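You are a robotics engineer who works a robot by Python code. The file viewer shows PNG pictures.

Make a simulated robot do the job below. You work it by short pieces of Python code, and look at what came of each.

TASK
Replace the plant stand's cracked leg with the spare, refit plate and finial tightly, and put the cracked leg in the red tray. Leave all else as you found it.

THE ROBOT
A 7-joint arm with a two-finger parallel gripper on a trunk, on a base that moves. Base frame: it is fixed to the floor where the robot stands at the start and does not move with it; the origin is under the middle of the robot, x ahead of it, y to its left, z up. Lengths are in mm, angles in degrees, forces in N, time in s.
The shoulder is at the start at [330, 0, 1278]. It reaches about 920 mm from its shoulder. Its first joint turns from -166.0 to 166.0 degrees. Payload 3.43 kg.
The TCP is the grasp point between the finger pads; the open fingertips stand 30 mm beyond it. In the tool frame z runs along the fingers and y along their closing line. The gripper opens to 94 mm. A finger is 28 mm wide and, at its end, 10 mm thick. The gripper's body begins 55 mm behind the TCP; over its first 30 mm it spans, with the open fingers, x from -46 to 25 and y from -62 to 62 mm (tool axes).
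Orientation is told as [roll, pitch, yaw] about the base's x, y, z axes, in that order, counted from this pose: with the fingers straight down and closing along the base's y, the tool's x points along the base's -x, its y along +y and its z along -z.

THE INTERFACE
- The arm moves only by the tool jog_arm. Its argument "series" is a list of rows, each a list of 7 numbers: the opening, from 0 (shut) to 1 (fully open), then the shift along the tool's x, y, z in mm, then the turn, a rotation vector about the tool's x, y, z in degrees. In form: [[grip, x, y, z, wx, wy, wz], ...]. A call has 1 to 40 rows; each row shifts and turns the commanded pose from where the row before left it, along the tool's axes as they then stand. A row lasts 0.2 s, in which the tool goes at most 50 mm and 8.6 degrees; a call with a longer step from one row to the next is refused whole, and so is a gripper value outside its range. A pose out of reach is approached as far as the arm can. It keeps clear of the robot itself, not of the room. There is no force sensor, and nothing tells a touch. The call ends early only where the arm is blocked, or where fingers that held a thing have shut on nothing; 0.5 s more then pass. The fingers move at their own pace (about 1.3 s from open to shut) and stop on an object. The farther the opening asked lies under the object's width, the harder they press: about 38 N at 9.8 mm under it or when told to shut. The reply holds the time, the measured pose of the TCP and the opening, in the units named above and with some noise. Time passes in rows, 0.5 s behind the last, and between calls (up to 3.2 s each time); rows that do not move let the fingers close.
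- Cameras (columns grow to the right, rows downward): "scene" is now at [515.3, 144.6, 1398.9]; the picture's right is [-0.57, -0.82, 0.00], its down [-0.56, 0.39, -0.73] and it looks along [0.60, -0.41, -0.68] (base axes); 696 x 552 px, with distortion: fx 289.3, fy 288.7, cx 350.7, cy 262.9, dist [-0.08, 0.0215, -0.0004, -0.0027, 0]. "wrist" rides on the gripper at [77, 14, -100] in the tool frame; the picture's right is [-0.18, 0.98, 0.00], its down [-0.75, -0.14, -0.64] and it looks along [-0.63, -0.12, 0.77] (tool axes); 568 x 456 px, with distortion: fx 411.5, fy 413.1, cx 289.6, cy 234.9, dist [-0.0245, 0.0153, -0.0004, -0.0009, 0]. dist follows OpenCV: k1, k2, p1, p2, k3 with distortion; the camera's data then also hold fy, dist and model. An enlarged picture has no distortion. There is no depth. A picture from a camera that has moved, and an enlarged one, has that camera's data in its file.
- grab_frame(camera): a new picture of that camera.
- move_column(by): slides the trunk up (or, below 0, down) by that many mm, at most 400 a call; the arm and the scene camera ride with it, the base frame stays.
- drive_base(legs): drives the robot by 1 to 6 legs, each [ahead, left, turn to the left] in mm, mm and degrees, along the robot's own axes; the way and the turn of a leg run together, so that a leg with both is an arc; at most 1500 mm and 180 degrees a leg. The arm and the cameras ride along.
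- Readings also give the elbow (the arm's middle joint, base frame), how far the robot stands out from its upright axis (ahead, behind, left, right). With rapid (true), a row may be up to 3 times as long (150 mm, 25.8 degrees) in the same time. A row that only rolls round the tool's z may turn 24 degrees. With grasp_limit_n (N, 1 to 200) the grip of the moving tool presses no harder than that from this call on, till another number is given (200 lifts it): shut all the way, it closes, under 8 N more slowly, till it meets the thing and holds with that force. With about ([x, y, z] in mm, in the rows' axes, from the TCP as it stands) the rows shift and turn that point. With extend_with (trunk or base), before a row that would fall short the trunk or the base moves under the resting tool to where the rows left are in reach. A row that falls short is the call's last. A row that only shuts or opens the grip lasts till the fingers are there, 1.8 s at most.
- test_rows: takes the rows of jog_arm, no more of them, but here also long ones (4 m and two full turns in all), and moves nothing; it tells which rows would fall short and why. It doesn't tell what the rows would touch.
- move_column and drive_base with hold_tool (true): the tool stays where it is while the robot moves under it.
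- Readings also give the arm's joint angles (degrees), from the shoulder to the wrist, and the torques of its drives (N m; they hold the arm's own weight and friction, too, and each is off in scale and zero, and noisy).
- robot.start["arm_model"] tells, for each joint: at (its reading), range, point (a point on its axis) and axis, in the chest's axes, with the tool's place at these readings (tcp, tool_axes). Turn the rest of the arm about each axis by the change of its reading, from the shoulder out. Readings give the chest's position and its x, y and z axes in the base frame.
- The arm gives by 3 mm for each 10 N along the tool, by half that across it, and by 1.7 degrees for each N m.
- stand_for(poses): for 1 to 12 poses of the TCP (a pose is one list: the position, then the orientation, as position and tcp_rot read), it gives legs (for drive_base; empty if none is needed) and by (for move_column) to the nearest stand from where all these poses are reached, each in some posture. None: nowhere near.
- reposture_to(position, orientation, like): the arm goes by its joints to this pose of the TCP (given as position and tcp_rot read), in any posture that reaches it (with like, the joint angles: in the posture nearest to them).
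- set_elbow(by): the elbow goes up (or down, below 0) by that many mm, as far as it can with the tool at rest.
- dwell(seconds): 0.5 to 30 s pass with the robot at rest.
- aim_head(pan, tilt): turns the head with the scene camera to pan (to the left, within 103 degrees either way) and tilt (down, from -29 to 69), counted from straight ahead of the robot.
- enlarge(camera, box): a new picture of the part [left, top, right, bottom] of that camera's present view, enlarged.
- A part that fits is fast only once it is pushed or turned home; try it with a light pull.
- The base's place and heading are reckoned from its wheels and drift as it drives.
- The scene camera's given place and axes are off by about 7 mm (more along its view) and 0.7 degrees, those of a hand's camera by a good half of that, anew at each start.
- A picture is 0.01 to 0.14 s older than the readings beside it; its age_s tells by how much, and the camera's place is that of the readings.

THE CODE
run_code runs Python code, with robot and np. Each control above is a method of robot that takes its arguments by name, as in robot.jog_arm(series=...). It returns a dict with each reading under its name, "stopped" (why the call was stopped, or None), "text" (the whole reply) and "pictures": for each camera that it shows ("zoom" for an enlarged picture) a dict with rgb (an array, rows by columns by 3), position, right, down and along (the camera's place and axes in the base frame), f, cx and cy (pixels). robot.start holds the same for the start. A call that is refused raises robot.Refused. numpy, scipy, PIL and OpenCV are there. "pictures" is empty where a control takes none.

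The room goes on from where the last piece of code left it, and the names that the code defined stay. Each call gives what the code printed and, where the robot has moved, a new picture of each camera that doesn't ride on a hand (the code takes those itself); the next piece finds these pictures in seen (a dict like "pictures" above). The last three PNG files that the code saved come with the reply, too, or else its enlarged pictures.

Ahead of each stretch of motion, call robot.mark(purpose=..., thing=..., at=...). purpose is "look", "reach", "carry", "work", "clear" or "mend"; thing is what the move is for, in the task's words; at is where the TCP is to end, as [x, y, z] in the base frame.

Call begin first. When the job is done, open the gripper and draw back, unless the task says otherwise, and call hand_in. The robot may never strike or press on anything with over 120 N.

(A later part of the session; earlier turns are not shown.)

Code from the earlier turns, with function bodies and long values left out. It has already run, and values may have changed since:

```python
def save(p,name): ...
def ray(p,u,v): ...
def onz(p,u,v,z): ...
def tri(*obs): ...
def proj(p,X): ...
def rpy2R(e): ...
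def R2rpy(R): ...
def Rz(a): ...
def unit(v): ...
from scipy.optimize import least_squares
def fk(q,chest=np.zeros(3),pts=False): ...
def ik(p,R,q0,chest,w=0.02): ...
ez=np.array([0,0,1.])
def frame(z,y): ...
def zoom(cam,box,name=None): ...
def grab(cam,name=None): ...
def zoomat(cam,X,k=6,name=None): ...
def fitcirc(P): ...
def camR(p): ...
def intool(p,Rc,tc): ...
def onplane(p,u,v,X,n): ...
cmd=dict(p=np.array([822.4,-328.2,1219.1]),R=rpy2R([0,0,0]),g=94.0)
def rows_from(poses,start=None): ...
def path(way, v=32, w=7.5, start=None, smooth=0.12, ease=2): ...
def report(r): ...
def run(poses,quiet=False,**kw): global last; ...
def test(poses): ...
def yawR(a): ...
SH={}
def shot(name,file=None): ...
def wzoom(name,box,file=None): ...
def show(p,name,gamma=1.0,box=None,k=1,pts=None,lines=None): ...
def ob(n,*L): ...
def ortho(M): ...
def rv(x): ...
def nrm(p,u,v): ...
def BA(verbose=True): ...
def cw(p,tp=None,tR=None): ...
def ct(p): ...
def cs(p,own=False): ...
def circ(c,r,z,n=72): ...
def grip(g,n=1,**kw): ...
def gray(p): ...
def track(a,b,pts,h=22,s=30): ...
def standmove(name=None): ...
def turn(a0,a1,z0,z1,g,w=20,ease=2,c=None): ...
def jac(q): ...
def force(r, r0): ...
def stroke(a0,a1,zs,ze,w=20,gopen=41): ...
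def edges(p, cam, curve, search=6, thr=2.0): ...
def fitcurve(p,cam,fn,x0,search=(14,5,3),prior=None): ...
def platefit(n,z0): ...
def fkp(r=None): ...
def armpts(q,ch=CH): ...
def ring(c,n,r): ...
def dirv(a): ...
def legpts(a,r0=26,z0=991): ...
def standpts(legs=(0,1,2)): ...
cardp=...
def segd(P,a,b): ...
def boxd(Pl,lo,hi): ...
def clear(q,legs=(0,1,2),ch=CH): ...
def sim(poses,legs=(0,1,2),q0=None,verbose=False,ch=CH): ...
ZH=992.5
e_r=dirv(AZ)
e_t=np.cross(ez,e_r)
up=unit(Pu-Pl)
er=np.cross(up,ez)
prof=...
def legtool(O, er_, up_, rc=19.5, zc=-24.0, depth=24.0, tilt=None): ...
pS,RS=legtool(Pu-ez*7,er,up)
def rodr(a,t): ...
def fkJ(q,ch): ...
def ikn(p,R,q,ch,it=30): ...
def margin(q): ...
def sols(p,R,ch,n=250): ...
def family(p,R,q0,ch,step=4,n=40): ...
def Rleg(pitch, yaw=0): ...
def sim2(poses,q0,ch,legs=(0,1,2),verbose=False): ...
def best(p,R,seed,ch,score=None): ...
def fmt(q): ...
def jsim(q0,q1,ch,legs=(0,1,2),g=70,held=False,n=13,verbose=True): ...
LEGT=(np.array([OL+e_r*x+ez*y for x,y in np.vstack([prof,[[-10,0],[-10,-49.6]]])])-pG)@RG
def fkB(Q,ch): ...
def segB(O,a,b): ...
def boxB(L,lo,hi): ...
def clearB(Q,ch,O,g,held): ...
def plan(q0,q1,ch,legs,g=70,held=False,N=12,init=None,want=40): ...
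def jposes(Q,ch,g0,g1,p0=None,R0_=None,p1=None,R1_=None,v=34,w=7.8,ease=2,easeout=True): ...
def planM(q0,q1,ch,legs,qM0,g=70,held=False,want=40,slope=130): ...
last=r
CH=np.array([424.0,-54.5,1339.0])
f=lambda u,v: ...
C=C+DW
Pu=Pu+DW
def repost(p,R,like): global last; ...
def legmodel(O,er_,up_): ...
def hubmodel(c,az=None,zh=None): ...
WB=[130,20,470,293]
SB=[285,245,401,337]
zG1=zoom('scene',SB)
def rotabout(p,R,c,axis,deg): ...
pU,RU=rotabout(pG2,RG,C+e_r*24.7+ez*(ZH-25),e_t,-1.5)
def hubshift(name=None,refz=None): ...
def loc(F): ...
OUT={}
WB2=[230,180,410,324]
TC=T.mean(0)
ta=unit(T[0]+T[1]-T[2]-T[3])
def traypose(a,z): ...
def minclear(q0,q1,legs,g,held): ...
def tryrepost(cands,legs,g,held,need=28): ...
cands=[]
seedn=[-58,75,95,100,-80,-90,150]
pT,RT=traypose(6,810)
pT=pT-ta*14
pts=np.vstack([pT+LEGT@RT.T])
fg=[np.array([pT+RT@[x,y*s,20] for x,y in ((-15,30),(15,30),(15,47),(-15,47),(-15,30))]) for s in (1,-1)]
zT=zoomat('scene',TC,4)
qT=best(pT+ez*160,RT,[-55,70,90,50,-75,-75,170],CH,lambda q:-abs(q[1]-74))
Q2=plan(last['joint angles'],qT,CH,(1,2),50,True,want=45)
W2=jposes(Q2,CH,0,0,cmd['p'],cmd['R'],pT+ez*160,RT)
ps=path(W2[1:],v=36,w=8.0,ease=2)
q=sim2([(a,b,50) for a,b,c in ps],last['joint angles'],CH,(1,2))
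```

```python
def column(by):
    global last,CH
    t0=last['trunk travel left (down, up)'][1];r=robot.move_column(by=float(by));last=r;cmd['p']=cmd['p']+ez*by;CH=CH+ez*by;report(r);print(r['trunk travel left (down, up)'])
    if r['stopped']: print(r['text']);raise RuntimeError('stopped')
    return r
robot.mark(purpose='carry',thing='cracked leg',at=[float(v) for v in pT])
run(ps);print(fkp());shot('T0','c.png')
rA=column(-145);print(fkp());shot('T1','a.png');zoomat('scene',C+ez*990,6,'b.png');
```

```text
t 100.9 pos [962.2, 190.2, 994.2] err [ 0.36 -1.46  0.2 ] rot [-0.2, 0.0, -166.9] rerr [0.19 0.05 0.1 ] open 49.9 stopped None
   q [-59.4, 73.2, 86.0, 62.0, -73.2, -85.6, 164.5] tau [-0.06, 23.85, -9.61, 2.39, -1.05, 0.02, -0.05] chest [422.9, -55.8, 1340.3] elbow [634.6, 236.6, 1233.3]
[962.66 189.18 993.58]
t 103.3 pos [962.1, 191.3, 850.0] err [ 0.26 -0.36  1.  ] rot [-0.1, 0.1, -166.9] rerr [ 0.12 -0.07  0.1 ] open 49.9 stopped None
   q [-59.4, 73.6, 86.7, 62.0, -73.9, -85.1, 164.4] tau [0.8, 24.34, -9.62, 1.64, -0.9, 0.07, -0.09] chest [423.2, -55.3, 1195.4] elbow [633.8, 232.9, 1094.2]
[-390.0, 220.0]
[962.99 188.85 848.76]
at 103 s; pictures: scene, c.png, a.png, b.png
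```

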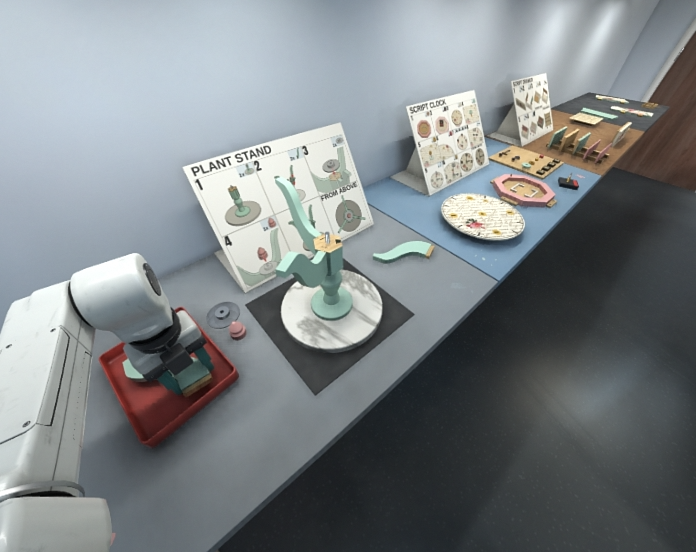

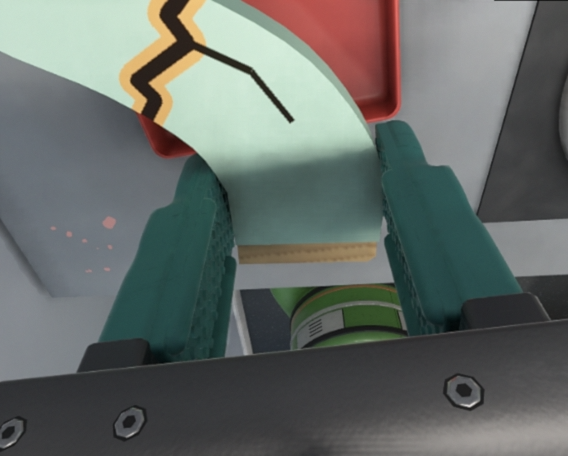

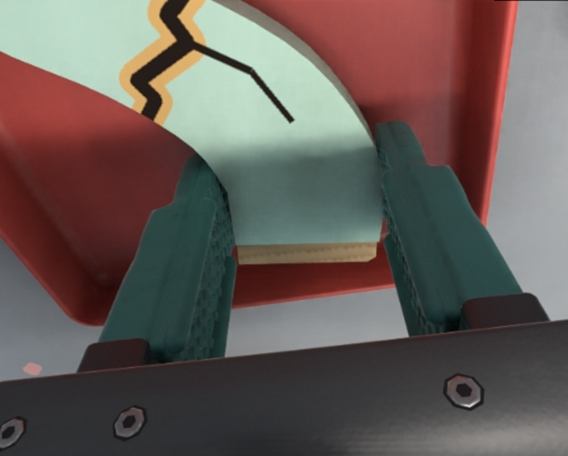

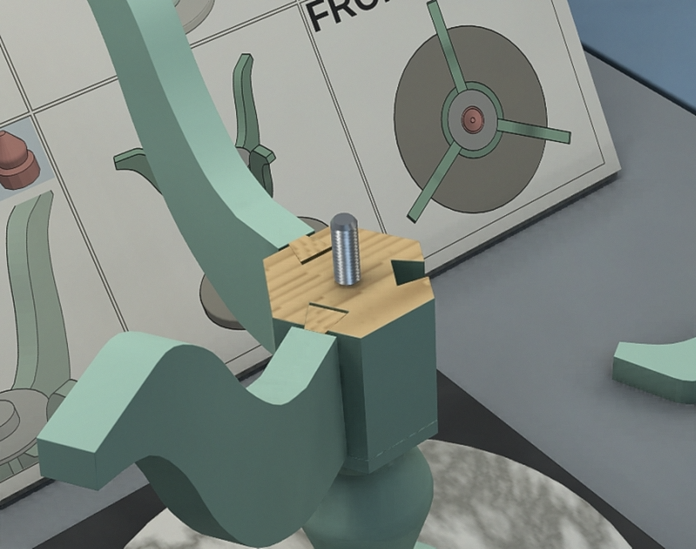

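```python
r=run(path([(np.r_[pT[:2],833.0],None,0)],v=5,ease=1));F=force(r,rA);print(F,fkp())
while F[2]>-2.5 and cmd['p'][2]>829.5:
    r=run([(cmd['p']-ez*1.3,cmd['R'],0)]);F=force(r,rA);print(F,fkp())
shot('T2','a.png');print(track(SH['T1'],SH['T2'],[[290,121],[240,262],[375,258],[192,45]],h=10,s=6))
zoomat('scene',TC,4,'b.png');
pS,RS=legtool(Pu-ez*7.5,er,up,rc=19.5,zc=-23.6,tilt=7.0);print(pS,R2rpy(RS))
for d in ([0,0,0],[0,0,-50],[0,-50,0],[30,-30,0],[60,0,0],[60,0,50]):
    Fm=family(pS,RS,[15,78,80,35,-70,-80,95],CH+d,8,8);print(d,*[fmt(q) for q in Fm[::4]],sep='\n   ')
```

```text
t 104.5 pos [960.4, 190.9, 834.1] err [-1.44 -0.76  1.1 ] rot [-0.1, 0.2, -167.1] rerr [ 0.14 -0.17 -0.1 ] open 49.9 stopped None
   q [-59.2, 72.3, 87.0, 61.1, -72.8, -83.9, 164.9] tau [-0.22, 23.4, -9.24, 1.9, -0.82, 0.07, -0.19] chest [423.1, -55.3, 1195.4] elbow [635.4, 229.8, 1086.2]
[-1.15  0.2  -1.3  -0.06 -0.2   0.09] [962.51 189.16 833.35]
t 104.8 pos [960.5, 190.9, 834.0] err [-1.34 -0.76  2.3 ] rot [-0.1, 0.2, -167.1] rerr [ 0.14 -0.17 -0.1 ] open 49.9 stopped None
   q [-59.2, 72.3, 87.0, 61.0, -72.8, -83.9, 164.9] tau [0.39, 23.07, -8.69, 1.3, -0.69, 0.06, -0.08] chest [423.0, -55.4, 1195.5] elbow [636.1, 230.6, 1086.7]
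[-0.28  0.43 -2.74 -0.04 -0.04 -0.01] [962.45 189.75 833.18]
[[ 0.03  0.01  1.  ]
 [ 0.27 -0.04  0.97]
 [-0.38 -0.12  0.93]
 [ 0.03  0.03  1.  ]]
[ 997.23 -411.67  830.5 ] [   0.     0.  -146.7]
[0, 0, 0]
   [18, 82, 122, 21, -118, -71, 110] m18
   [17, 78, 100, 20, -96, -76, 110] m17
   [17, 75, 78, 20, -73, -80, 110] m17
   [18, 71, 55, 22, -51, -84, 111] m20
   [20, 66, 33, 26, -30, -89, 113] m24
[0, 0, -50]
   [15, 88, 122, 29, -118, -73, 106] m25
   [14, 83, 100, 28, -96, -79, 105] m25
   [14, 78, 78, 28, -74, -85, 106] m26
   [15, 73, 56, 30, -52, -91, 107] m24
   [18, 68, 34, 34, -31, -96, 111] m18
[0, -50, 0]
   [8, 86, 123, 38, -115, -67, 105] m23
   [6, 80, 102, 37, -94, -75, 104] m34
   [5, 73, 81, 37, -72, -82, 105] m32
   [7, 66, 59, 39, -52, -89, 107] m25
   [10, 60, 37, 43, -31, -96, 112] m19
[30, -30, 0]
   [8, 88, 124, 45, -114, -65, 99] m23
   [5, 80, 103, 44, -92, -74, 97] m40
   [4, 72, 82, 45, -72, -83, 98] m31
   [6, 64, 60, 47, -52, -92, 101] m23
   [10, 57, 39, 50, -32, -99, 107] m16
[60, 0, 0]
   [10, 89, 124, 49, -113, -64, 93] m23
   [7, 81, 103, 48, -92, -74, 91] m41
   [6, 72, 82, 49, -71, -84, 92] m31
   [8, 63, 61, 51, -51, -93, 96] m22
   [13, 56, 40, 54, -32, -100, 102] m14
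[60, 0, 50]
   [12, 83, 125, 43, -112, -62, 95] m22
   [9, 76, 104, 42, -91, -70, 94] m39
   [9, 68, 83, 42, -70, -79, 95] m36
   [10, 61, 61, 45, -50, -87, 99] m28
   [14, 53, 39, 48, -31, -94, 104] m21
at 105 s; pictures: scene, a.png, b.png
```

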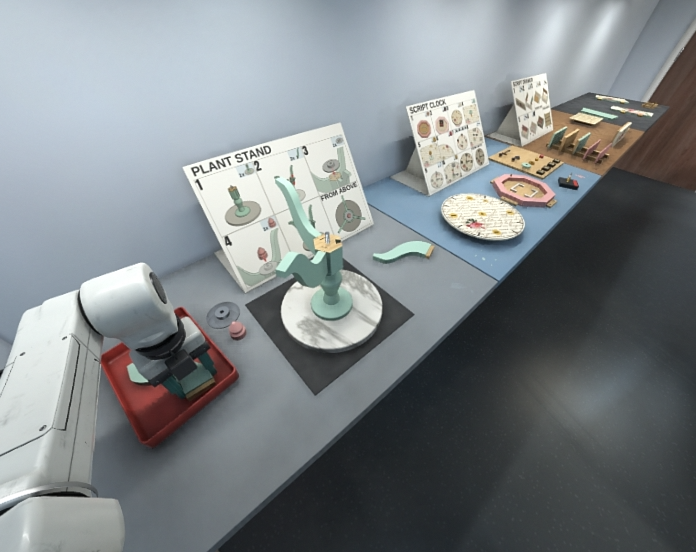

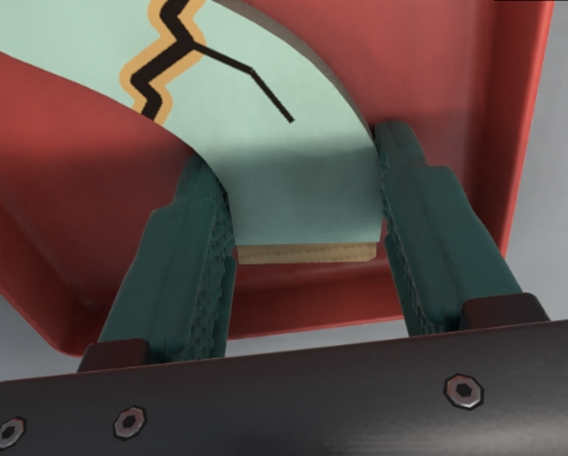

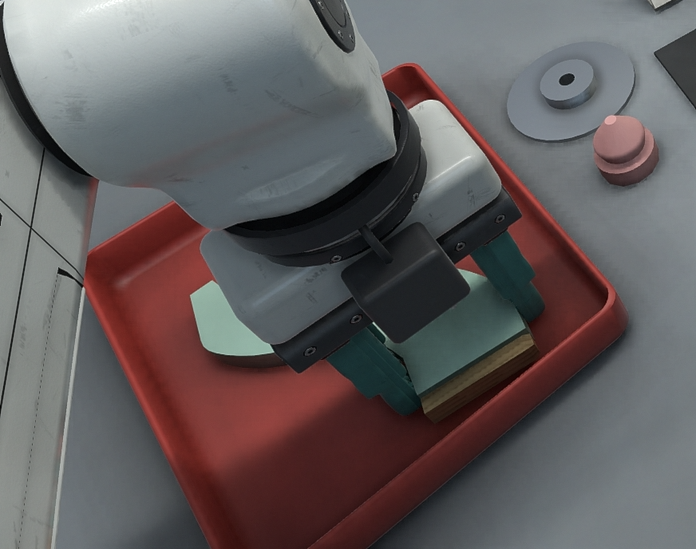

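```python
robot.mark(purpose='clear',thing='cracked leg',at=[float(pT[0]),float(pT[1]),977])
run([(cmd['p'],cmd['R'],60)])
column(145);shot('T3','c.png')
RSy=lambda a:yawR(a)
ps=path([(np.array([975,110,1125]),yawR(198),64),(np.array([985,-130,1125]),yawR(205),70),(pS+ez*215,RS,70)],v=40,ease=2)
q=sim2(ps,last['joint angles'],CH,(1,2));test(ps);print({k:round(v) for k,v in clear(q,(1,2),CH-ez*175)[0].items()})
sim2(path([(pS,RS,70)],start=(pS+ez*40,RS,70)),q,CH-ez*175,(1,2));
```

```text
t 105.7 pos [960.9, 191.0, 833.5] err [-0.94 -0.66  1.8 ] rot [0.1, 0.2, -167.0] rerr [-0.05 -0.22 -0.  ] open 59.8 stopped None
   q [-59.1, 72.2, 86.9, 60.6, -72.9, -83.9, 165.1] tau [0.49, 22.26, -8.07, 2.15, -1.02, -0.01, -0.13] chest [423.1, -55.2, 1195.4] elbow [636.1, 230.6, 1086.7]
t 108.1 pos [963.0, 191.0, 976.7] err [ 1.16 -0.66  0.  ] rot [0.1, 0.1, -167.0] rerr [-0.07 -0.12 -0.  ] open 59.6 stopped None
   q [-59.0, 72.5, 87.3, 60.5, -73.4, -83.7, 165.2] tau [-0.33, 25.04, -9.96, 2.35, -1.14, -0.15, -0.2] chest [422.5, -54.2, 1337.7] elbow [638.3, 230.4, 1231.6]
[-535.0, 75.0]
   20 {'upper': 168, 'elbow': 158, 'fore1': 159, 'fore': 164, 'wrist': 133, 'cam': 126, 'body': 94, 'wall': 121, 'table': 246, 'fing': 54} 
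   qend [ 13.  80.  79.  30. -76. -86. 105.] elbow [ 773. -171. 1280.] margin [105.  41.  60.  28.  84.  18.   7.] step 9.0
20 rows: every row is in reach
{'upper': 134, 'elbow': 124, 'fore1': 86, 'fore': 91, 'wrist': 186, 'cam': 137, 'body': 162, 'wall': 397, 'table': 129}
   3 {'upper': 135, 'elbow': 125, 'fore1': 78, 'fore': 83, 'wrist': 164, 'cam': 115, 'body': 140, 'wall': 397, 'table': 88, 'fing': 138} 
   qend [ 15.  77.  79.  25. -75. -83. 107.] elbow [ 766. -182. 1087.] margin [149.  44.  68.  23.  88.  29.  65.] step 2.0
at 108 s; pictures: scene, c.png
```

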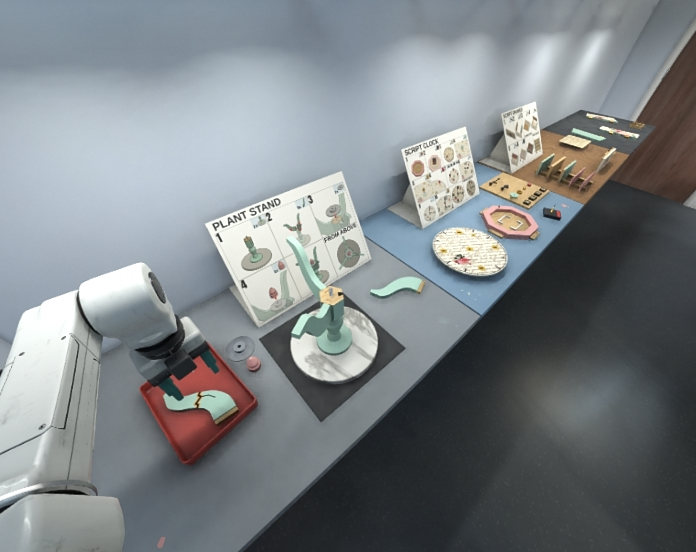

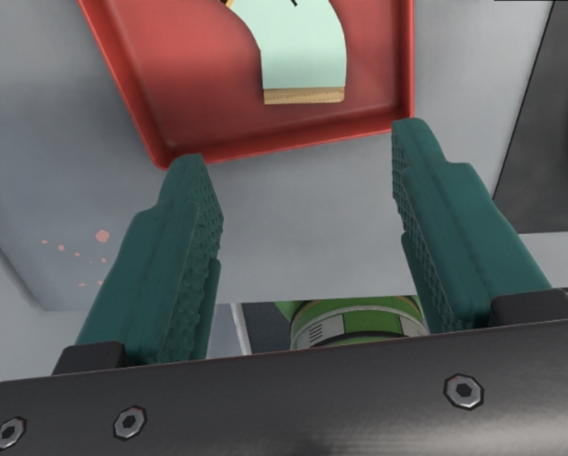

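```python
zEmpty=zoom('scene',SB)
robot.mark(purpose='reach',thing='spare leg',at=[float(v) for v in pS])
run(ps);d=clear(np.array(last['joint angles']),(1,2),CH-ez*180)[0];print({k:round(v) for k,v in d.items()})
if min(d.values())>35:
    rA=column(-180);print(fkp())
    shot('S0');wzoom('S0z',[130,0,470,273])
    OS=Pu-ez*7.5
    cam=cw(SH['S0z']);show(SH['S0z'],'a.png',1,k=2,lines=[proj(cam,l) for l in legmodel(OS,er,up)[:1]])
```

```text
t 112.6 pos [997.7, -412.6, 1044.9] err [ 0.47 -0.93 -0.6 ] rot [0.0, 0.0, -146.6] rerr [0.  0.  0.1] open 68.8 stopped None
   q [13.6, 79.1, 76.0, 28.6, -72.6, -87.0, 105.5] tau [-0.22, 28.14, -6.24, 2.53, -0.92, 0.07, -0.09] chest [424.0, -55.3, 1339.2] elbow [772.9, -177.8, 1278.9]
{'upper': 137, 'elbow': 127, 'fore1': 85, 'fore': 90, 'wrist': 183, 'cam': 134, 'body': 160, 'wall': 397, 'table': 123}
t 115.4 pos [998.3, -412.4, 867.1] err [ 1.07 -0.73  1.6 ] rot [0.0, 0.0, -146.7] rerr [ 0.  0. -0.] open 68.8 stopped None
   q [13.5, 79.9, 79.0, 28.6, -75.6, -86.2, 105.3] tau [0.88, 28.23, -6.46, 1.5, -0.9, 0.08, -0.07] chest [423.5, -54.0, 1160.2] elbow [770.8, -176.0, 1103.6]
[-355.0, 255.0]
[ 998.03 -415.17  866.03]
at 115 s; pictures: scene, a.png
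```

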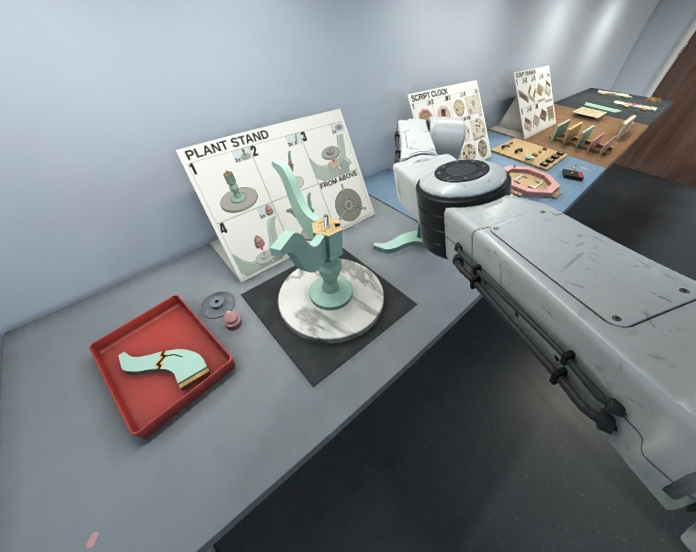

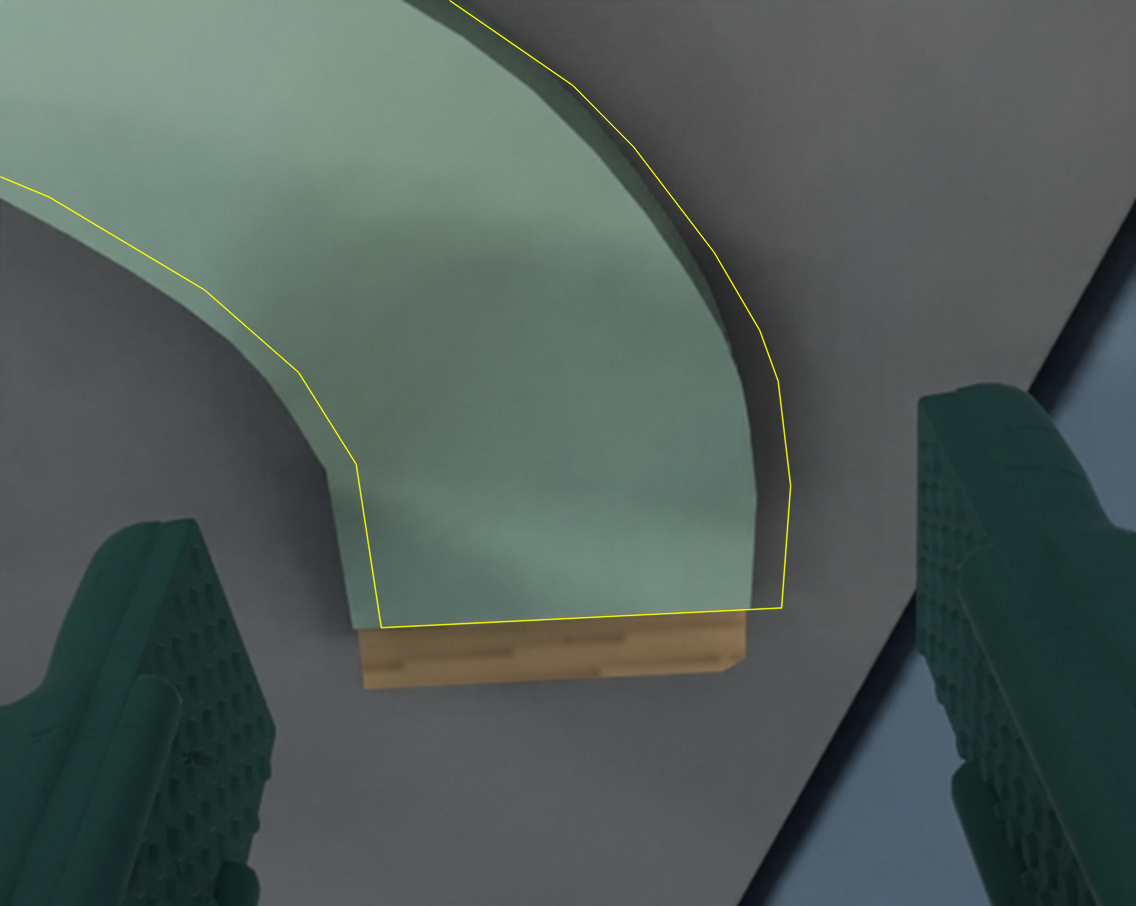

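```python
def dens(P,step=1.2):
    return np.vstack([np.linspace(a,b,max(2,int(np.linalg.norm(b-a)/step)),endpoint=False) for a,b in zip(P[:-1],P[1:])])
UPc=dens(prof[:7])[1:];LOc=dens(prof[17:])[:-1];SHc=dens(np.array([[0,-48.5],[0,-1.]]));TLc=dens(np.array([[-10,-45.],[-10,-1]]))
def L3(P,t): return np.c_[P,np.full(len(P),t)]
CURV=[L3(UPc,-7),L3(LOc,-7),L3(SHc,-7),L3(TLc,-5.95)]
a7=np.radians(7);BL=np.array([[np.cos(a7),np.sin(a7),0],[np.sin(a7),-np.cos(a7),0],[0,0,1]])
def leg2tool(P,x):
    x=np.r_[x,np.zeros(6-len(x))];Q=(P-[19.5,-23.6,0])@BL.T
    return Q@rv([x[4],x[5],x[3]]).T+[x[0],x[1],24+x[2]]
def fitmulti(p,cam,curves,tf,x0,search=(14,5,3),prior=None,thr=1.5):
    x=np.array(x0,float)
    for s in search:
        Ps=[];Q=[];N=[]
        for c in curves:
            for i,q,n in edges(p,cam,tf(c,x),s,thr): Ps.append(c[i]);Q.append(q);N.append(n)
        Ps,Q,N=map(np.array,(Ps,Q,N))
        f=lambda y:np.r_[((proj(cam,tf(Ps,y))-Q)*N).sum(1),[] if prior is None else (y-x0)/np.array(prior)]
        r=least_squares(f,x,loss='cauchy',f_scale=.7);x=r.x
    return x,round(float(np.median(np.abs(r.fun))),2),len(Q),(Ps,Q)
xS,e,k,(Ps,Q)=fitmulti(SH['S0z'],ct(SH['S0z']),CURV,leg2tool,[0,-3.6,35.5,0],(6,3,2));print(xS,e,k)
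print(fitmulti(SH['S0'],ct(SH['S0']),CURV,leg2tool,xS,(3,2))[:3])
for n in ('U53','U44','T0','T1','Uf53'): print(n,fitmulti(SH[n],ct(SH[n]),CURV,leg2tool,[0,0,0,0],(6,3,2))[:3])
xC=fitmulti(SH['T1'],ct(SH['T1']),CURV,leg2tool,[0,0,0,0],(6,3,2))[0]
show(SH['S0z'],'a.png',0.8,k=2,lines=[proj(ct(SH['S0z']),leg2tool(c,xS)) for c in CURV])
show(SH['T1'],'b.png',0.8,k=2,lines=[proj(ct(SH['T1']),leg2tool(c,xC)) for c in CURV])
```

```text
[ 0.12 -3.74 35.51 -0.13] 0.25 189
(array([ 0.31, -3.8 , 35.38, -0.17]), 0.23, 211)
U53 (array([-0.3 ,  0.36, -0.4 ,  1.34]), 0.26, 187)
U44 (array([-0.33,  0.37, -0.37,  1.32]), 0.25, 185)
T0 (array([-0.12,  0.31, -0.48,  1.41]), 0.25, 220)
T1 (array([-0.14,  0.35, -0.54,  1.42]), 0.26, 220)
Uf53 (array([-0.32,  0.34, -0.31,  1.34]), 0.26, 221)
at 115 s; pictures: a.png, b.png
```

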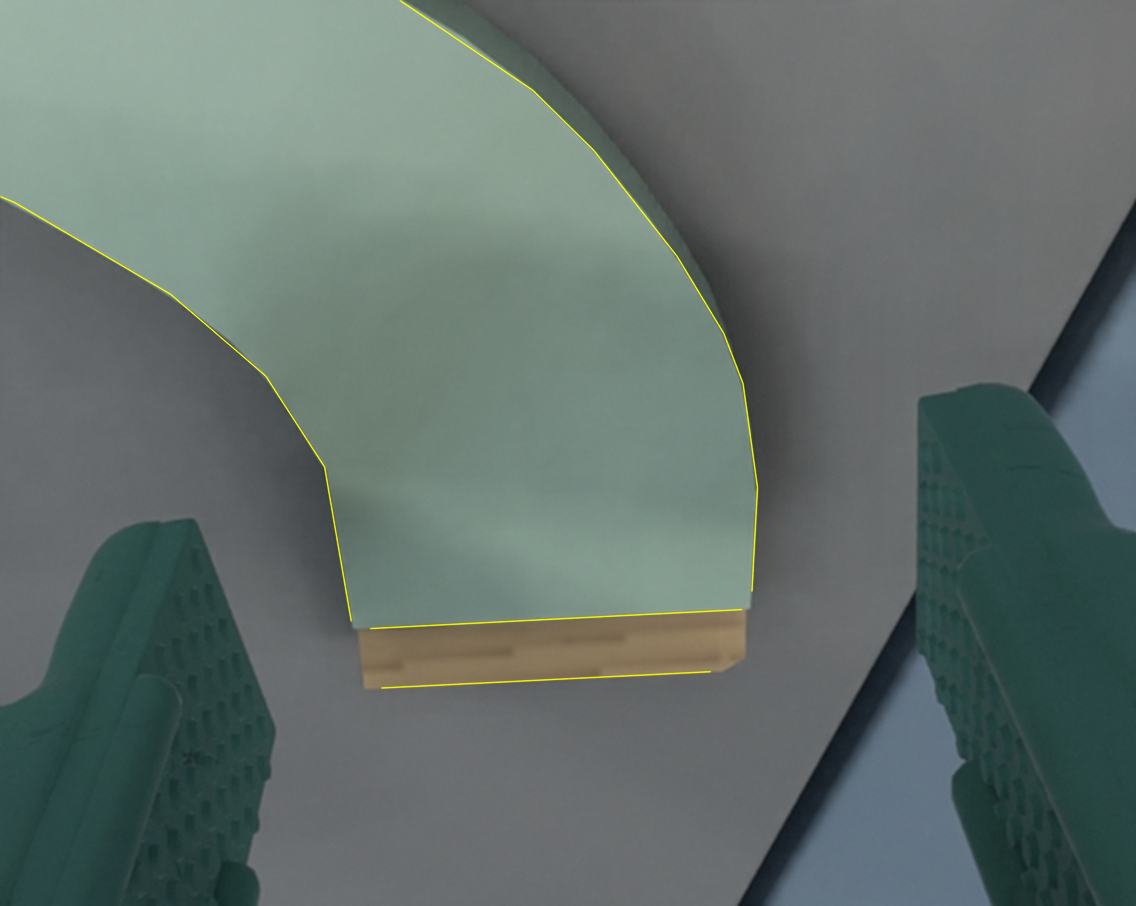

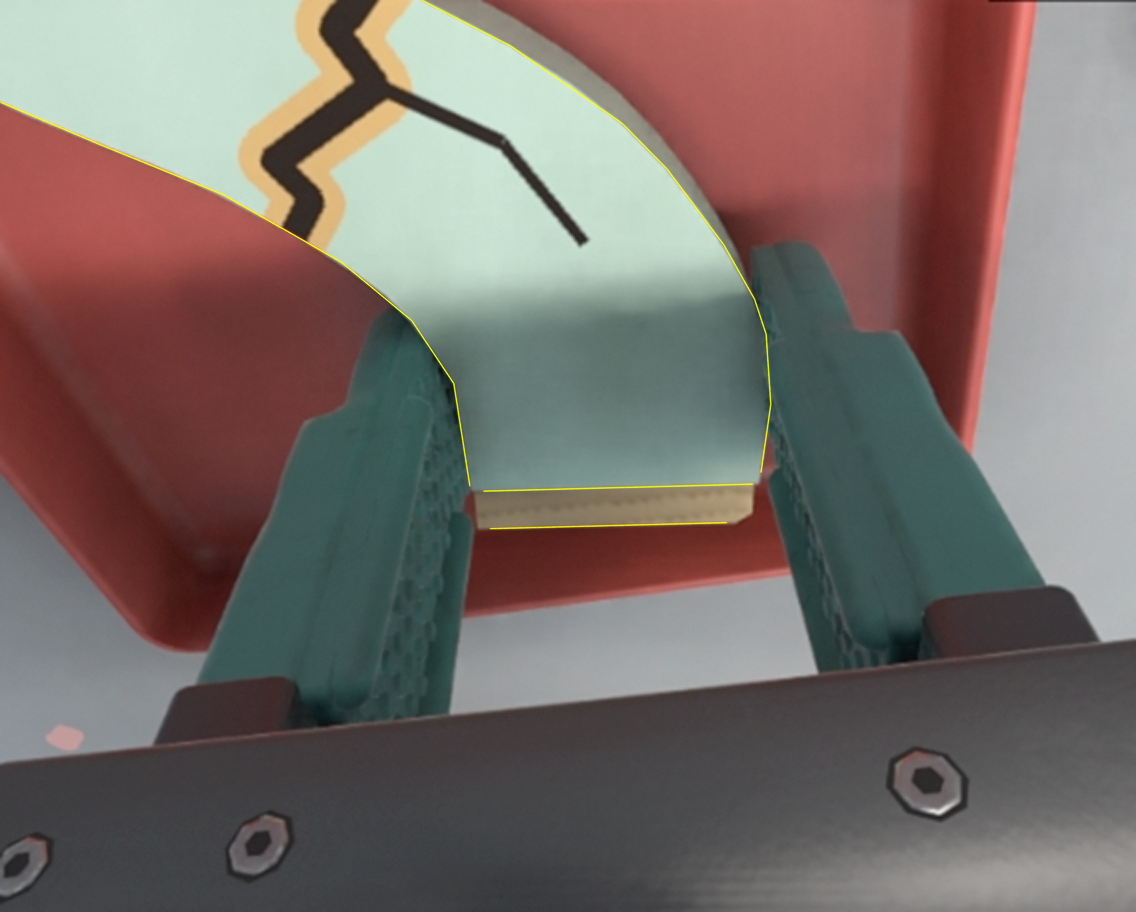

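```python
xC=np.array([-0.28,0.35,-0.4,1.35]);xD=np.array([-0.28,0.35,-0.1,1.35])
def retarget(xnow,xwant):
    dR=Rz(xnow[3]-xwant[3]);dt=np.array(xnow[:3])-dR@np.array(xwant[:3]);return cmd['p']+cmd['R']@dt,cmd['R']@dR
pS2,RS2=retarget(xS,xD);print(pS2)
robot.mark(purpose='reach',thing='spare leg',at=[float(v) for v in pS2])
ps=path([(pS2+ez*18,RS2,66),(pS2+ez*0.3,RS2,60)],v=10,ease=2);r=run(ps+[ps[-1]]);print(force(r,rA))
wzoom('S1z',WB);x1,e,k,_=fitmulti(SH['S1z'],ct(SH['S1z']),CURV,leg2tool,xD,(12,5,3,2));print(x1,e,k)
show(SH['S1z'],'a.png',0.8,k=2,lines=[proj(ct(SH['S1z']),leg2tool(c,x1)) for c in CURV])
if e<0.5 and np.abs(x1-xD).max()<2.5:
    pS3,RS3=retarget(xD+0.7*(x1-xD),xD)
    r=run([(pS3,RS3,57),(pS3,RS3,0),(pS3,RS3,0)]);print(force(r,rA))
    wzoom('S2z',WB);x2,e,k,_=fitmulti(SH['S2z'],ct(SH['S2z']),CURV,leg2tool,xD,(8,3,2));print(x2,e,k)
    show(SH['S2z'],'b.png',0.8,k=2,lines=[proj(ct(SH['S2z']),leg2tool(c,xC)) for c in CURV])
```

```text
[ 995.31 -408.02  829.89]
t 117.4 pos [996.6, -409.0, 831.1] err [ 1.29 -0.98  0.91] rot [-0.1, 0.0, -145.2] rerr [0.08 0.06 0.02] open 60.9 stopped None
   q [13.8, 76.9, 78.8, 27.1, -74.1, -83.5, 104.7] tau [0.56, 29.04, -6.22, 2.08, -1.07, 0.05, -0.06] chest [423.4, -54.0, 1160.2] elbow [767.0, -175.7, 1084.6]
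[-0.47  0.3   1.34 -0.05 -0.04 -0.02]
[-0.68  1.43 -0.63  1.51] 0.26 189
t 118.8 pos [997.1, -411.2, 830.7] err [ 1.59 -2.4   0.13] rot [-0.1, -0.1, -145.3] rerr [0.03 0.14 0.03] open 49.9 stopped None
   q [14.3, 77.0, 78.5, 26.2, -74.1, -83.4, 105.1] tau [0.42, 28.79, -5.61, 1.72, -0.9, -0.12, -0.12] chest [423.4, -54.0, 1160.2] elbow [766.3, -178.6, 1083.5]
[-0.78  0.97  0.93  0.05 -0.08  0.03]
[-0.04  0.34 -0.43  1.49] 0.25 186
at 119 s; pictures: scene, a.png, b.png
```

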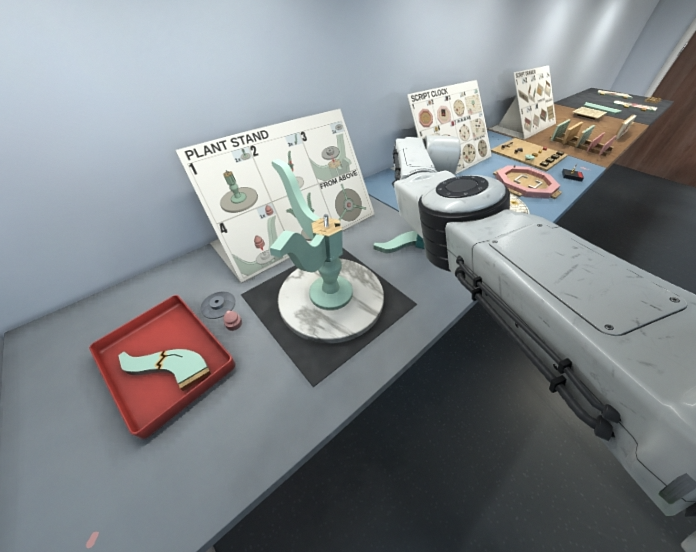

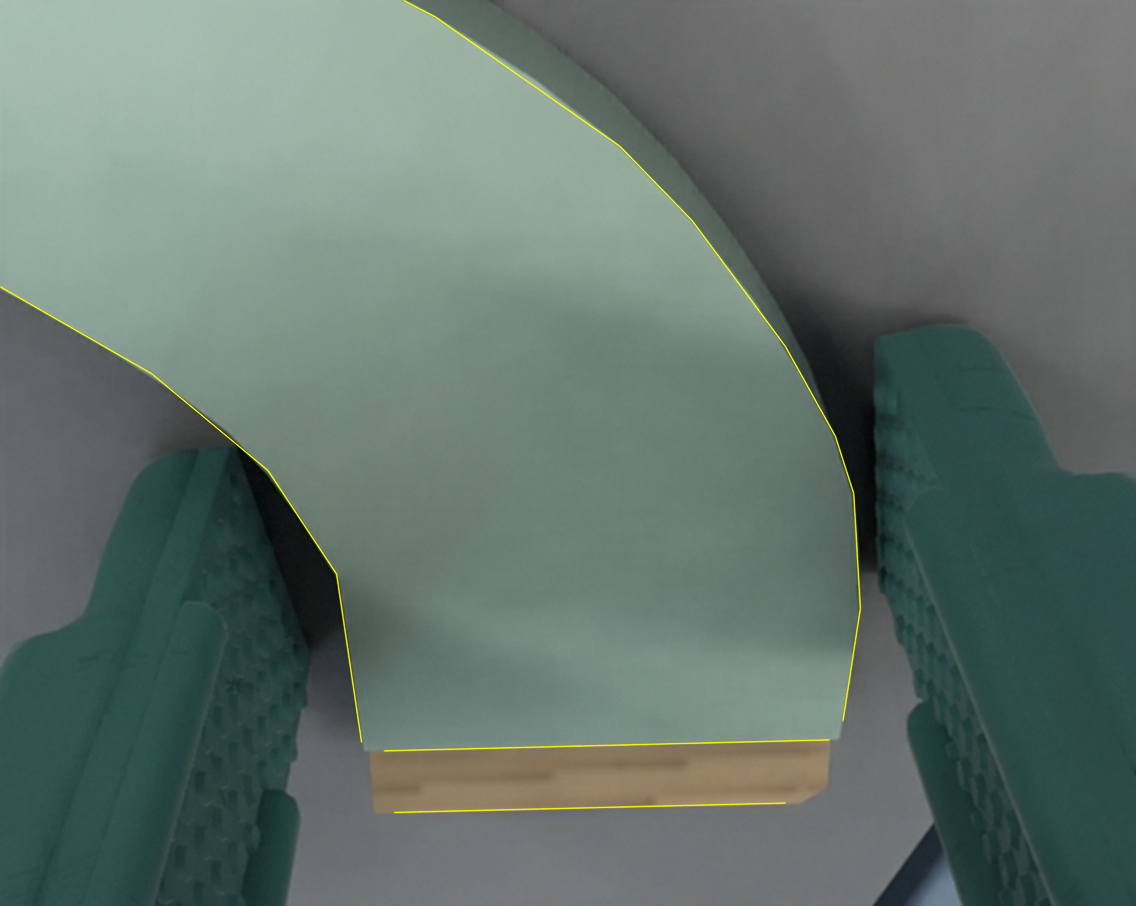

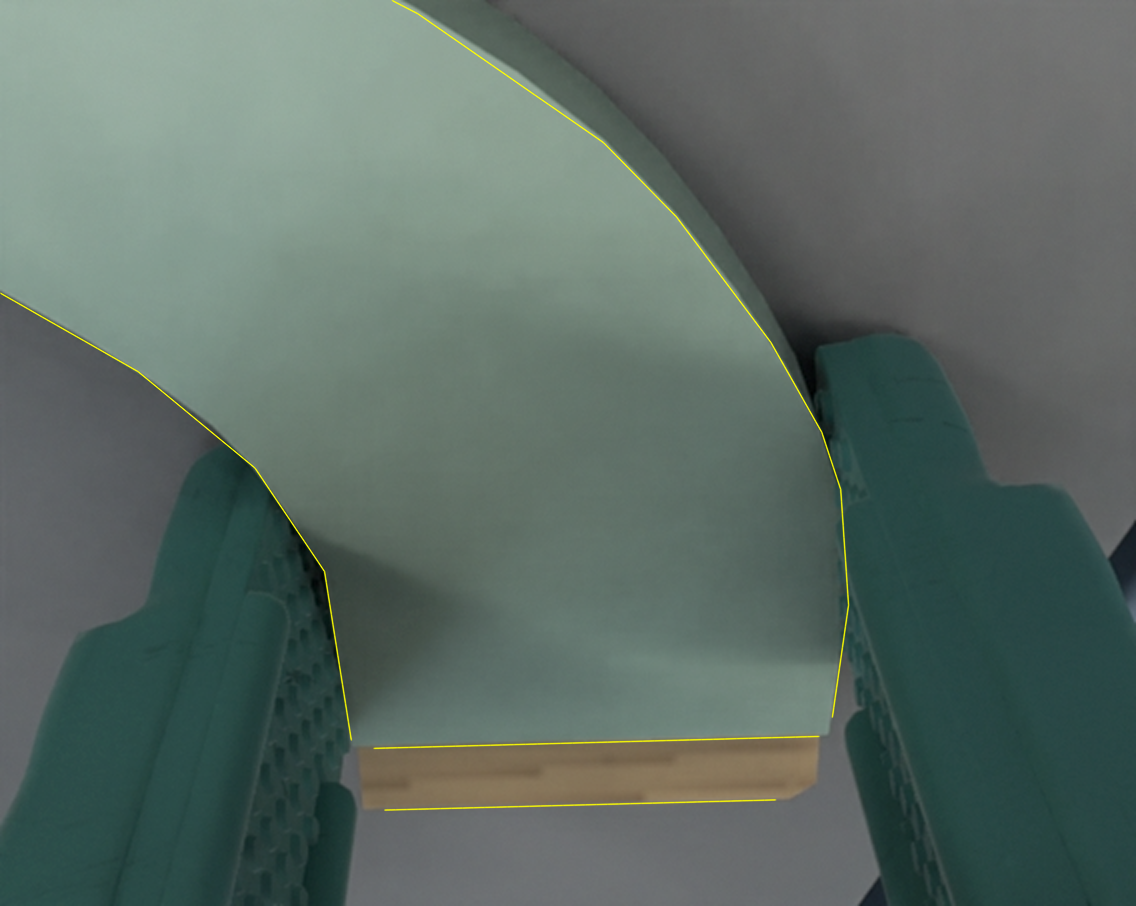

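```python
robot.mark(purpose='carry',thing='spare leg',at=[float(v) for v in pU+ez*56])
column(180)
pE=pU+ez*80+e_r*6
qE,ok=ikn(pE,RU,OUT[53][0]['joint angles'],CH);print(fmt(qE))
Q3=plan(last['joint angles'],qE,CH,(1,2),50,True,want=45)
W3=jposes(Q3,CH,0,0,cmd['p'],cmd['R'],pE,RU)
ps=path(W3[1:],v=32,w=7.8,ease=2);q=sim2([(a,b,50) for a,b,c in ps],last['joint angles'],CH,(1,2),verbose=True);test(ps+path([(pU,RU,0)],start=ps[-1]))
```

```text
t 121.9 pos [997.6, -411.0, 1011.7] err [ 2.09 -2.2   1.13] rot [-0.1, -0.1, -145.3] rerr [0.03 0.14 0.03] open 49.9 stopped None
   q [14.1, 77.4, 80.0, 26.5, -75.6, -83.2, 105.0] tau [-0.2, 28.95, -6.73, 1.77, -0.97, -0.11, -0.09] chest [422.5, -54.5, 1340.6] elbow [767.6, -177.9, 1267.0]
[-535.0, 75.0]
[-62, 69, 121, 127, 43, -51, 161] m10
cost 3356
[ 14.  77.  80.  26. -76. -83. 105.] [ 996. -412. 1011.] [-0. -0. -1.] leg 147
[  6.  77.  84.  44. -71. -82. 108.] [ 993. -388. 1011.] [ 0.11  0.03 -0.99] leg 148
[ -3.  77.  88.  60. -66. -79. 112.] [ 987. -362. 1012.] [ 0.24  0.02 -0.97] leg 144
[-10.  78.  92.  75. -59. -75. 116.] [ 977. -336. 1015.] [ 0.37 -0.02 -0.93] leg 137
[-18.  79.  95.  88. -52. -71. 120.] [ 966. -309. 1020.] [ 0.49 -0.09 -0.87] body 114
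[-26.  80.  98. 100. -44. -66. 124.] [ 953. -283. 1025.] [ 0.59 -0.18 -0.79] body 89
[-32.  81. 102. 109. -35. -61. 128.] [ 940. -258. 1032.] [ 0.66 -0.27 -0.7 ] body 74
[-39.  82. 105. 117. -25. -56. 132.] [ 928. -235. 1040.] [ 0.71 -0.35 -0.61] leg 67
[-44.  82. 108. 122. -15. -52. 136.] [ 918. -216. 1047.] [ 0.75 -0.42 -0.52] leg 54
[-49.  82. 110. 126.  -5. -48. 140.] [ 911. -198. 1053.] [ 0.78 -0.46 -0.42] leg 45
[-53.  80. 113. 128.   6. -47. 145.] [ 909. -182. 1056.] [ 0.81 -0.49 -0.33] leg 37
[-57.  78. 115. 129.  18. -47. 150.] [ 911. -167. 1055.] [ 0.85 -0.48 -0.23] leg 29
[-60.  73. 118. 129.  30. -49. 155.] [ 916. -153. 1052.] [ 0.88 -0.45 -0.12] leg 18
[-62.  69. 121. 127.  43. -51. 161.] [ 922. -141. 1049.] [ 0.92 -0.4  -0.  ] leg 7
[ 995. -405. 1010.] [ 12.  77.  81.  31. -75. -83. 105.] [ 772. -165. 1262.] True fore1 199
[ 994. -397. 1010.] [  9.  77.  83.  37. -73. -83. 106.] [ 776. -147. 1261.] True elbow 188
[ 992. -384. 1010.] [  5.  77.  85.  46. -71. -82. 108.] [ 782. -121. 1260.] True elbow 173
[ 989. -371. 1011.] [  1.  78.  87.  54. -69. -80. 110.] [ 786.  -95. 1261.] True elbow 162
[ 985. -358. 1012.] [ -4.  78.  90.  62. -66. -78. 112.] [ 788.  -69. 1263.] True elbow 154
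[ 981. -344. 1013.] [ -8.  79.  92.  70. -63. -76. 114.] [ 789.  -44. 1266.] True elbow 149
[ 975. -330. 1015.] [-12.  80.  94.  77. -60. -74. 115.] [ 788.  -18. 1270.] True body 140
[ 969. -316. 1017.] [-15.  81.  96.  84. -56. -71. 117.] [ 786.    7. 1274.] True body 123
[ 963. -302. 1020.] [-19.  82.  99.  91. -52. -68. 118.] [ 782.   31. 1280.] True body 108
[ 956. -288. 1023.] [-23.  83. 101.  97. -48. -65. 120.] [ 776.   55. 1286.] True body 94
[ 948. -274. 1027.] [-27.  84. 103. 103. -42. -62. 121.] [ 769.   78. 1293.] True body 82
[ 941. -259. 1031.] [-30.  85. 105. 108. -37. -59. 122.] [ 761.   99. 1298.] True body 75
[ 934. -246. 1036.] [-34.  86. 107. 113. -30. -57. 124.] [ 751.  120. 1304.] True body 71
[ 926. -232. 1040.] [-37.  87. 109. 117. -23. -54. 125.] [ 741.  139. 1307.] True body 68
[ 920. -220. 1045.] [-40.  87. 111. 121. -16. -52. 127.] [ 729.  157. 1309.] True body 68
[ 915. -208. 1050.] [-43.  88. 112. 124.  -8. -51. 129.] [ 717.  174. 1310.] True fing 71
[ 911. -196. 1053.] [-46.  87. 114. 127.  -0. -50. 131.] [ 706.  188. 1307.] True fing 71
[ 909. -185. 1055.] [-48.  87. 116. 129.   8. -50. 133.] [ 695.  199. 1302.] True fing 68
[ 910. -174. 1055.] [-50.  86. 119. 130.  16. -51. 136.] [ 685.  207. 1294.] True fing 60
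[ 912. -165. 1054.] [-51.  84. 121. 130.  24. -53. 139.] [ 678.  213. 1283.] True fing 49
[ 915. -156. 1053.] [-52.  82. 123. 130.  31. -56. 142.] [ 672.  215. 1270.] True fing 36
[ 918. -148. 1051.] [-53.  81. 125. 129.  38. -60. 146.] [ 668.  215. 1257.] True fing 23
[ 921. -143. 1050.] [-53.  79. 127. 128.  43. -62. 148.] [ 665.  215. 1248.] True fing 16
[ 922. -141. 1049.] [-53.  79. 127. 127.  45. -63. 150.] [ 665.  214. 1244.] True fing 13
   24 {'upper': 158, 'elbow': 148, 'fore1': 144, 'fore': 117, 'wrist': 51, 'cam': 124, 'body': 40, 'wall': 141, 'table': 197, 'fing': 13} 
   qend [-53.  79. 127. 127.  45. -63. 150.] elbow [ 665.  214. 1244.] margin [111.  36.  20.  17.  88.  32.  22.] step 8.0
29 rows: every row is in reach
at 122 s; pictures: scene
```

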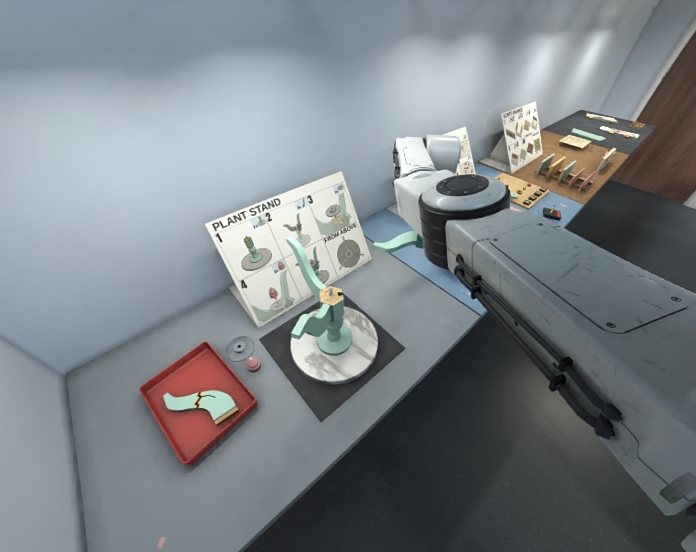

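```python
ps=path(W3[1:]+[(pU+ez*68,RU,0)],v=30,w=7.8,ease=2);ps+=[(pU+ez*62,RU,0),(pU+ez*58,RU,0),(pU+ez*58,RU,0)]
rI=run(ps);print('fk',loc(fkp()-pU),'ref fk',loc(fkp(OUT[53][0])-pU))
wzoom('I0',WB);wzoom('I0d',WB2);shot('I0f');print(fitmulti(SH['I0'],ct(SH['I0']),CURV,leg2tool,xC,(8,3,2))[:3])
zI,m=hubshift()
show(SH['I0d'],'a.png',0.6,k=2);show(zI,'b.png',0.7,box=[250,160,410,340],k=5)
```

```text
t 127.8 pos [925.0, -137.3, 1027.2] err [ 1.02 -1.66  0.19] rot [-90.1, 7.4, 66.2] rerr [-0.31  0.03 -0.18] open 50.1 stopped None
   q [-53.1, 76.1, 128.9, 124.0, 48.3, -61.4, 147.6] tau [0.39, 17.09, -9.63, 3.68, 0.97, -0.43, -0.2] chest [422.4, -54.2, 1340.9] elbow [658.4, 212.2, 1228.1]
fk [ 1.72  2.46 57.91] ref fk [ 0.51  0.51 53.78]
(array([-0.09,  0.32, -0.24,  1.52]), 0.29, 187)
hub shift [[-0.0, -0.3], [-0.3, -0.2], [-0.1, -0.3], [6.9, -13.1], [0.0, -0.2]]
at 128 s; pictures: scene, a.png, b.png
```

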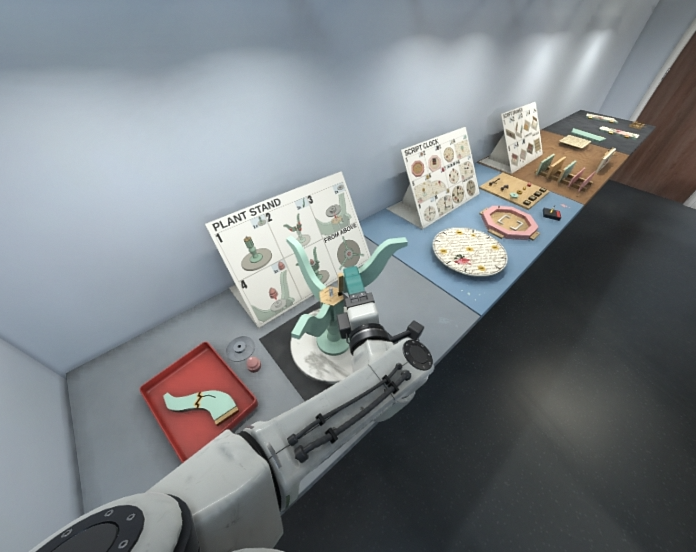

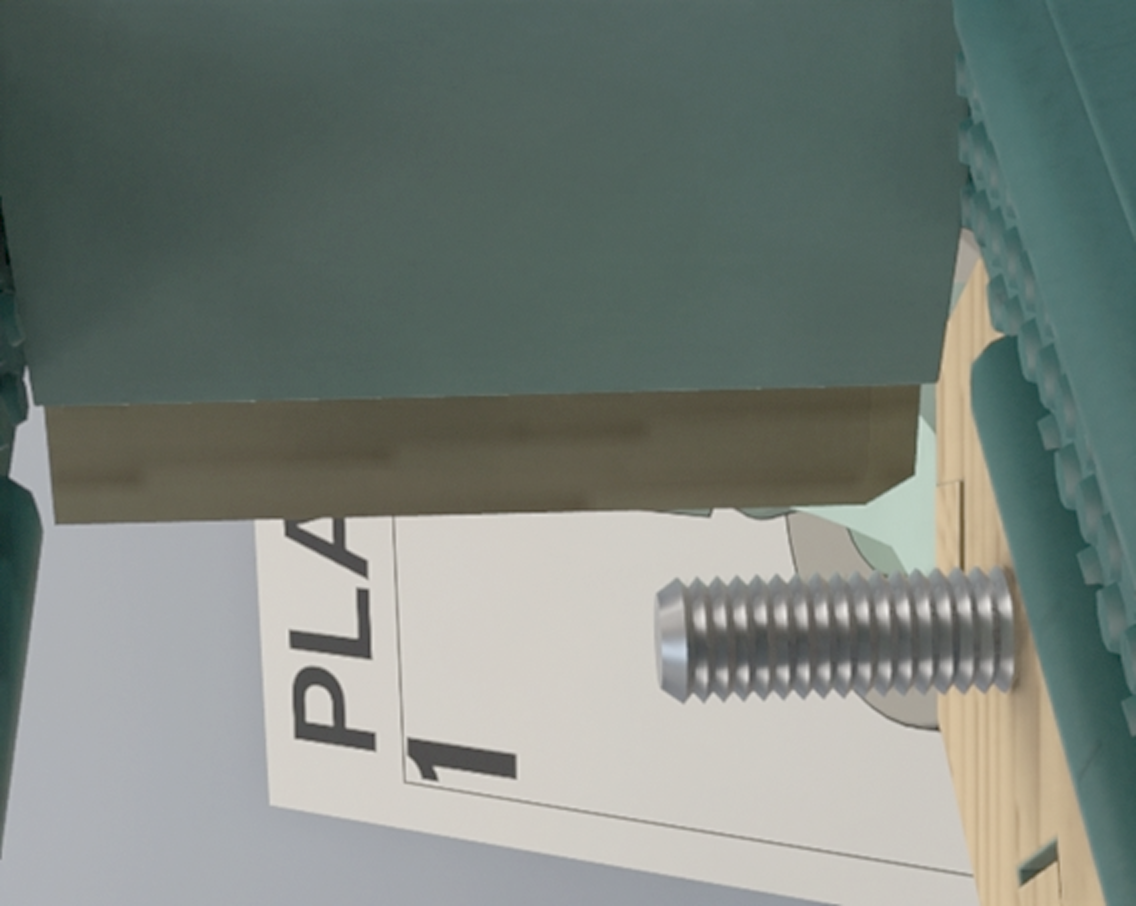

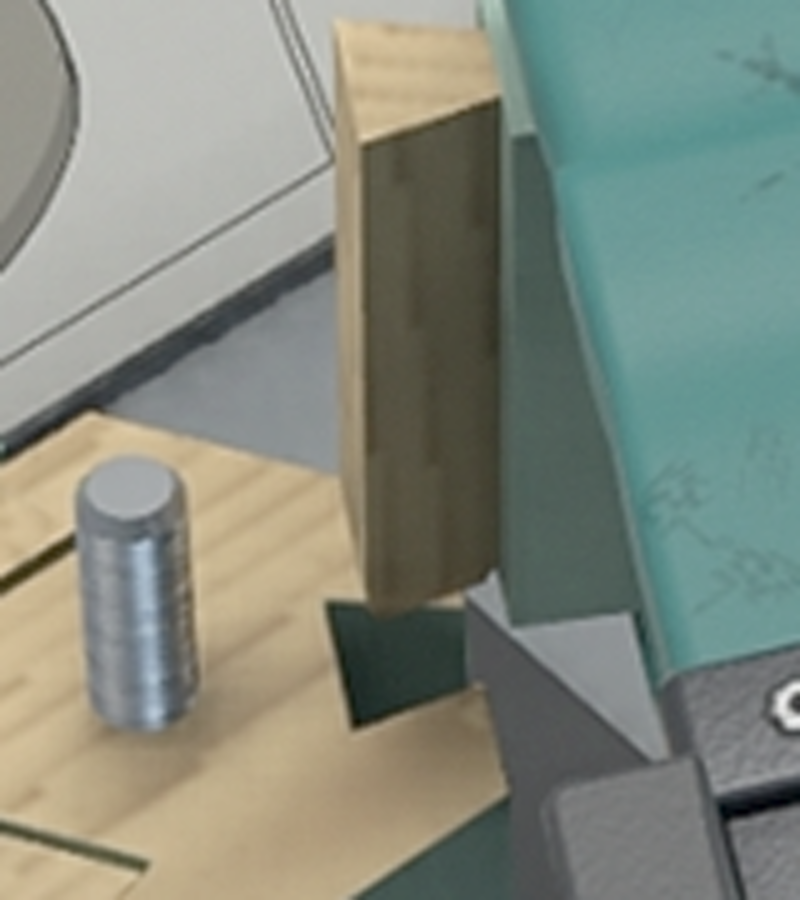

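```python
csH=cs(zG1,True);Bm=np.c_[e_r,e_t,ez]
def offset(zs,wd,hexp,refh=53):
    zr=OUT[refh][1];wr=SH['U%dd'%refh];h0={53:53.5,44:43.3}[refh]
    Xt=C+np.array([1.0,0.2,0])+e_r*14.6-e_t*6+ez*(ZH+h0);u0=proj(csH,Xt)[0]
    Js=np.array([proj(csH,Xt+Bm[:,i])[0]-u0 for i in range(3)]).T
    cam=cw(wr,pU+ez*h0,RU);Xs=C+ez*(ZH+21);v0=proj(cam,Xs)[0]
    Jw=np.array([proj(cam,Xs-Bm[:,i])[0]-v0 for i in range(3)]).T
    ts=track(zr,zs,[u0+[6,0]],h=9,s=40)[0];th=np.median(track(zr,zs,[[276,258],[210,280],[290,358]],h=12,s=10),axis=0)
    tw=track(wr,wd,[v0+[-2,8]],h=20,s=58)[0];tl=track(wr,wd,[[30,263]],h=10,s=8)[0]
    A=np.r_[Js,Jw/2];b=np.r_[ts[:2]-th[:2],(tw[:2]-tl[:2]*.85)/2];d=np.linalg.lstsq(A,b,rcond=None)[0]
    print('u0',u0,'v0',v0,'ts',ts,'tw',tw,'tl',tl,'res',A@d-b);return d+[0,0,h0]
d0=offset(zI,SH['I0d'],58);print('spare vs ref53',d0)
print('tail top shift 44->53',track(OUT[44][1],OUT[53][1],[[326,220]],h=9,s=30))
Xt=C+e_r*14.6-e_t*6+ez*(ZH+50);print(np.array([proj(csH,Xt+Bm[:,i])[0]-proj(csH,Xt)[0] for i in range(3)]))
show(SH['U44d'],'a.png',0.6,k=2);show(OUT[44][1],'b.png',0.7,box=[250,160,410,340],k=5)
```

```text
u0 [317.22 201.33] v0 [307.53 292.67] ts [  3.42 -14.08   0.98] tw [34.99 18.15  0.98] tl [-0.74 -2.86  0.9 ] res [ 0.14 -0.32 -0.17 -0.2 ]
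spare vs ref53 [ 1.71  2.11 57.78]
tail top shift 44->53 [[ -2.45 -18.44   0.98]]
[[ 2.95 -0.42]
 [-0.49 -2.13]
 [-0.09 -2.07]]
at 128 s; pictures: a.png, b.png
```

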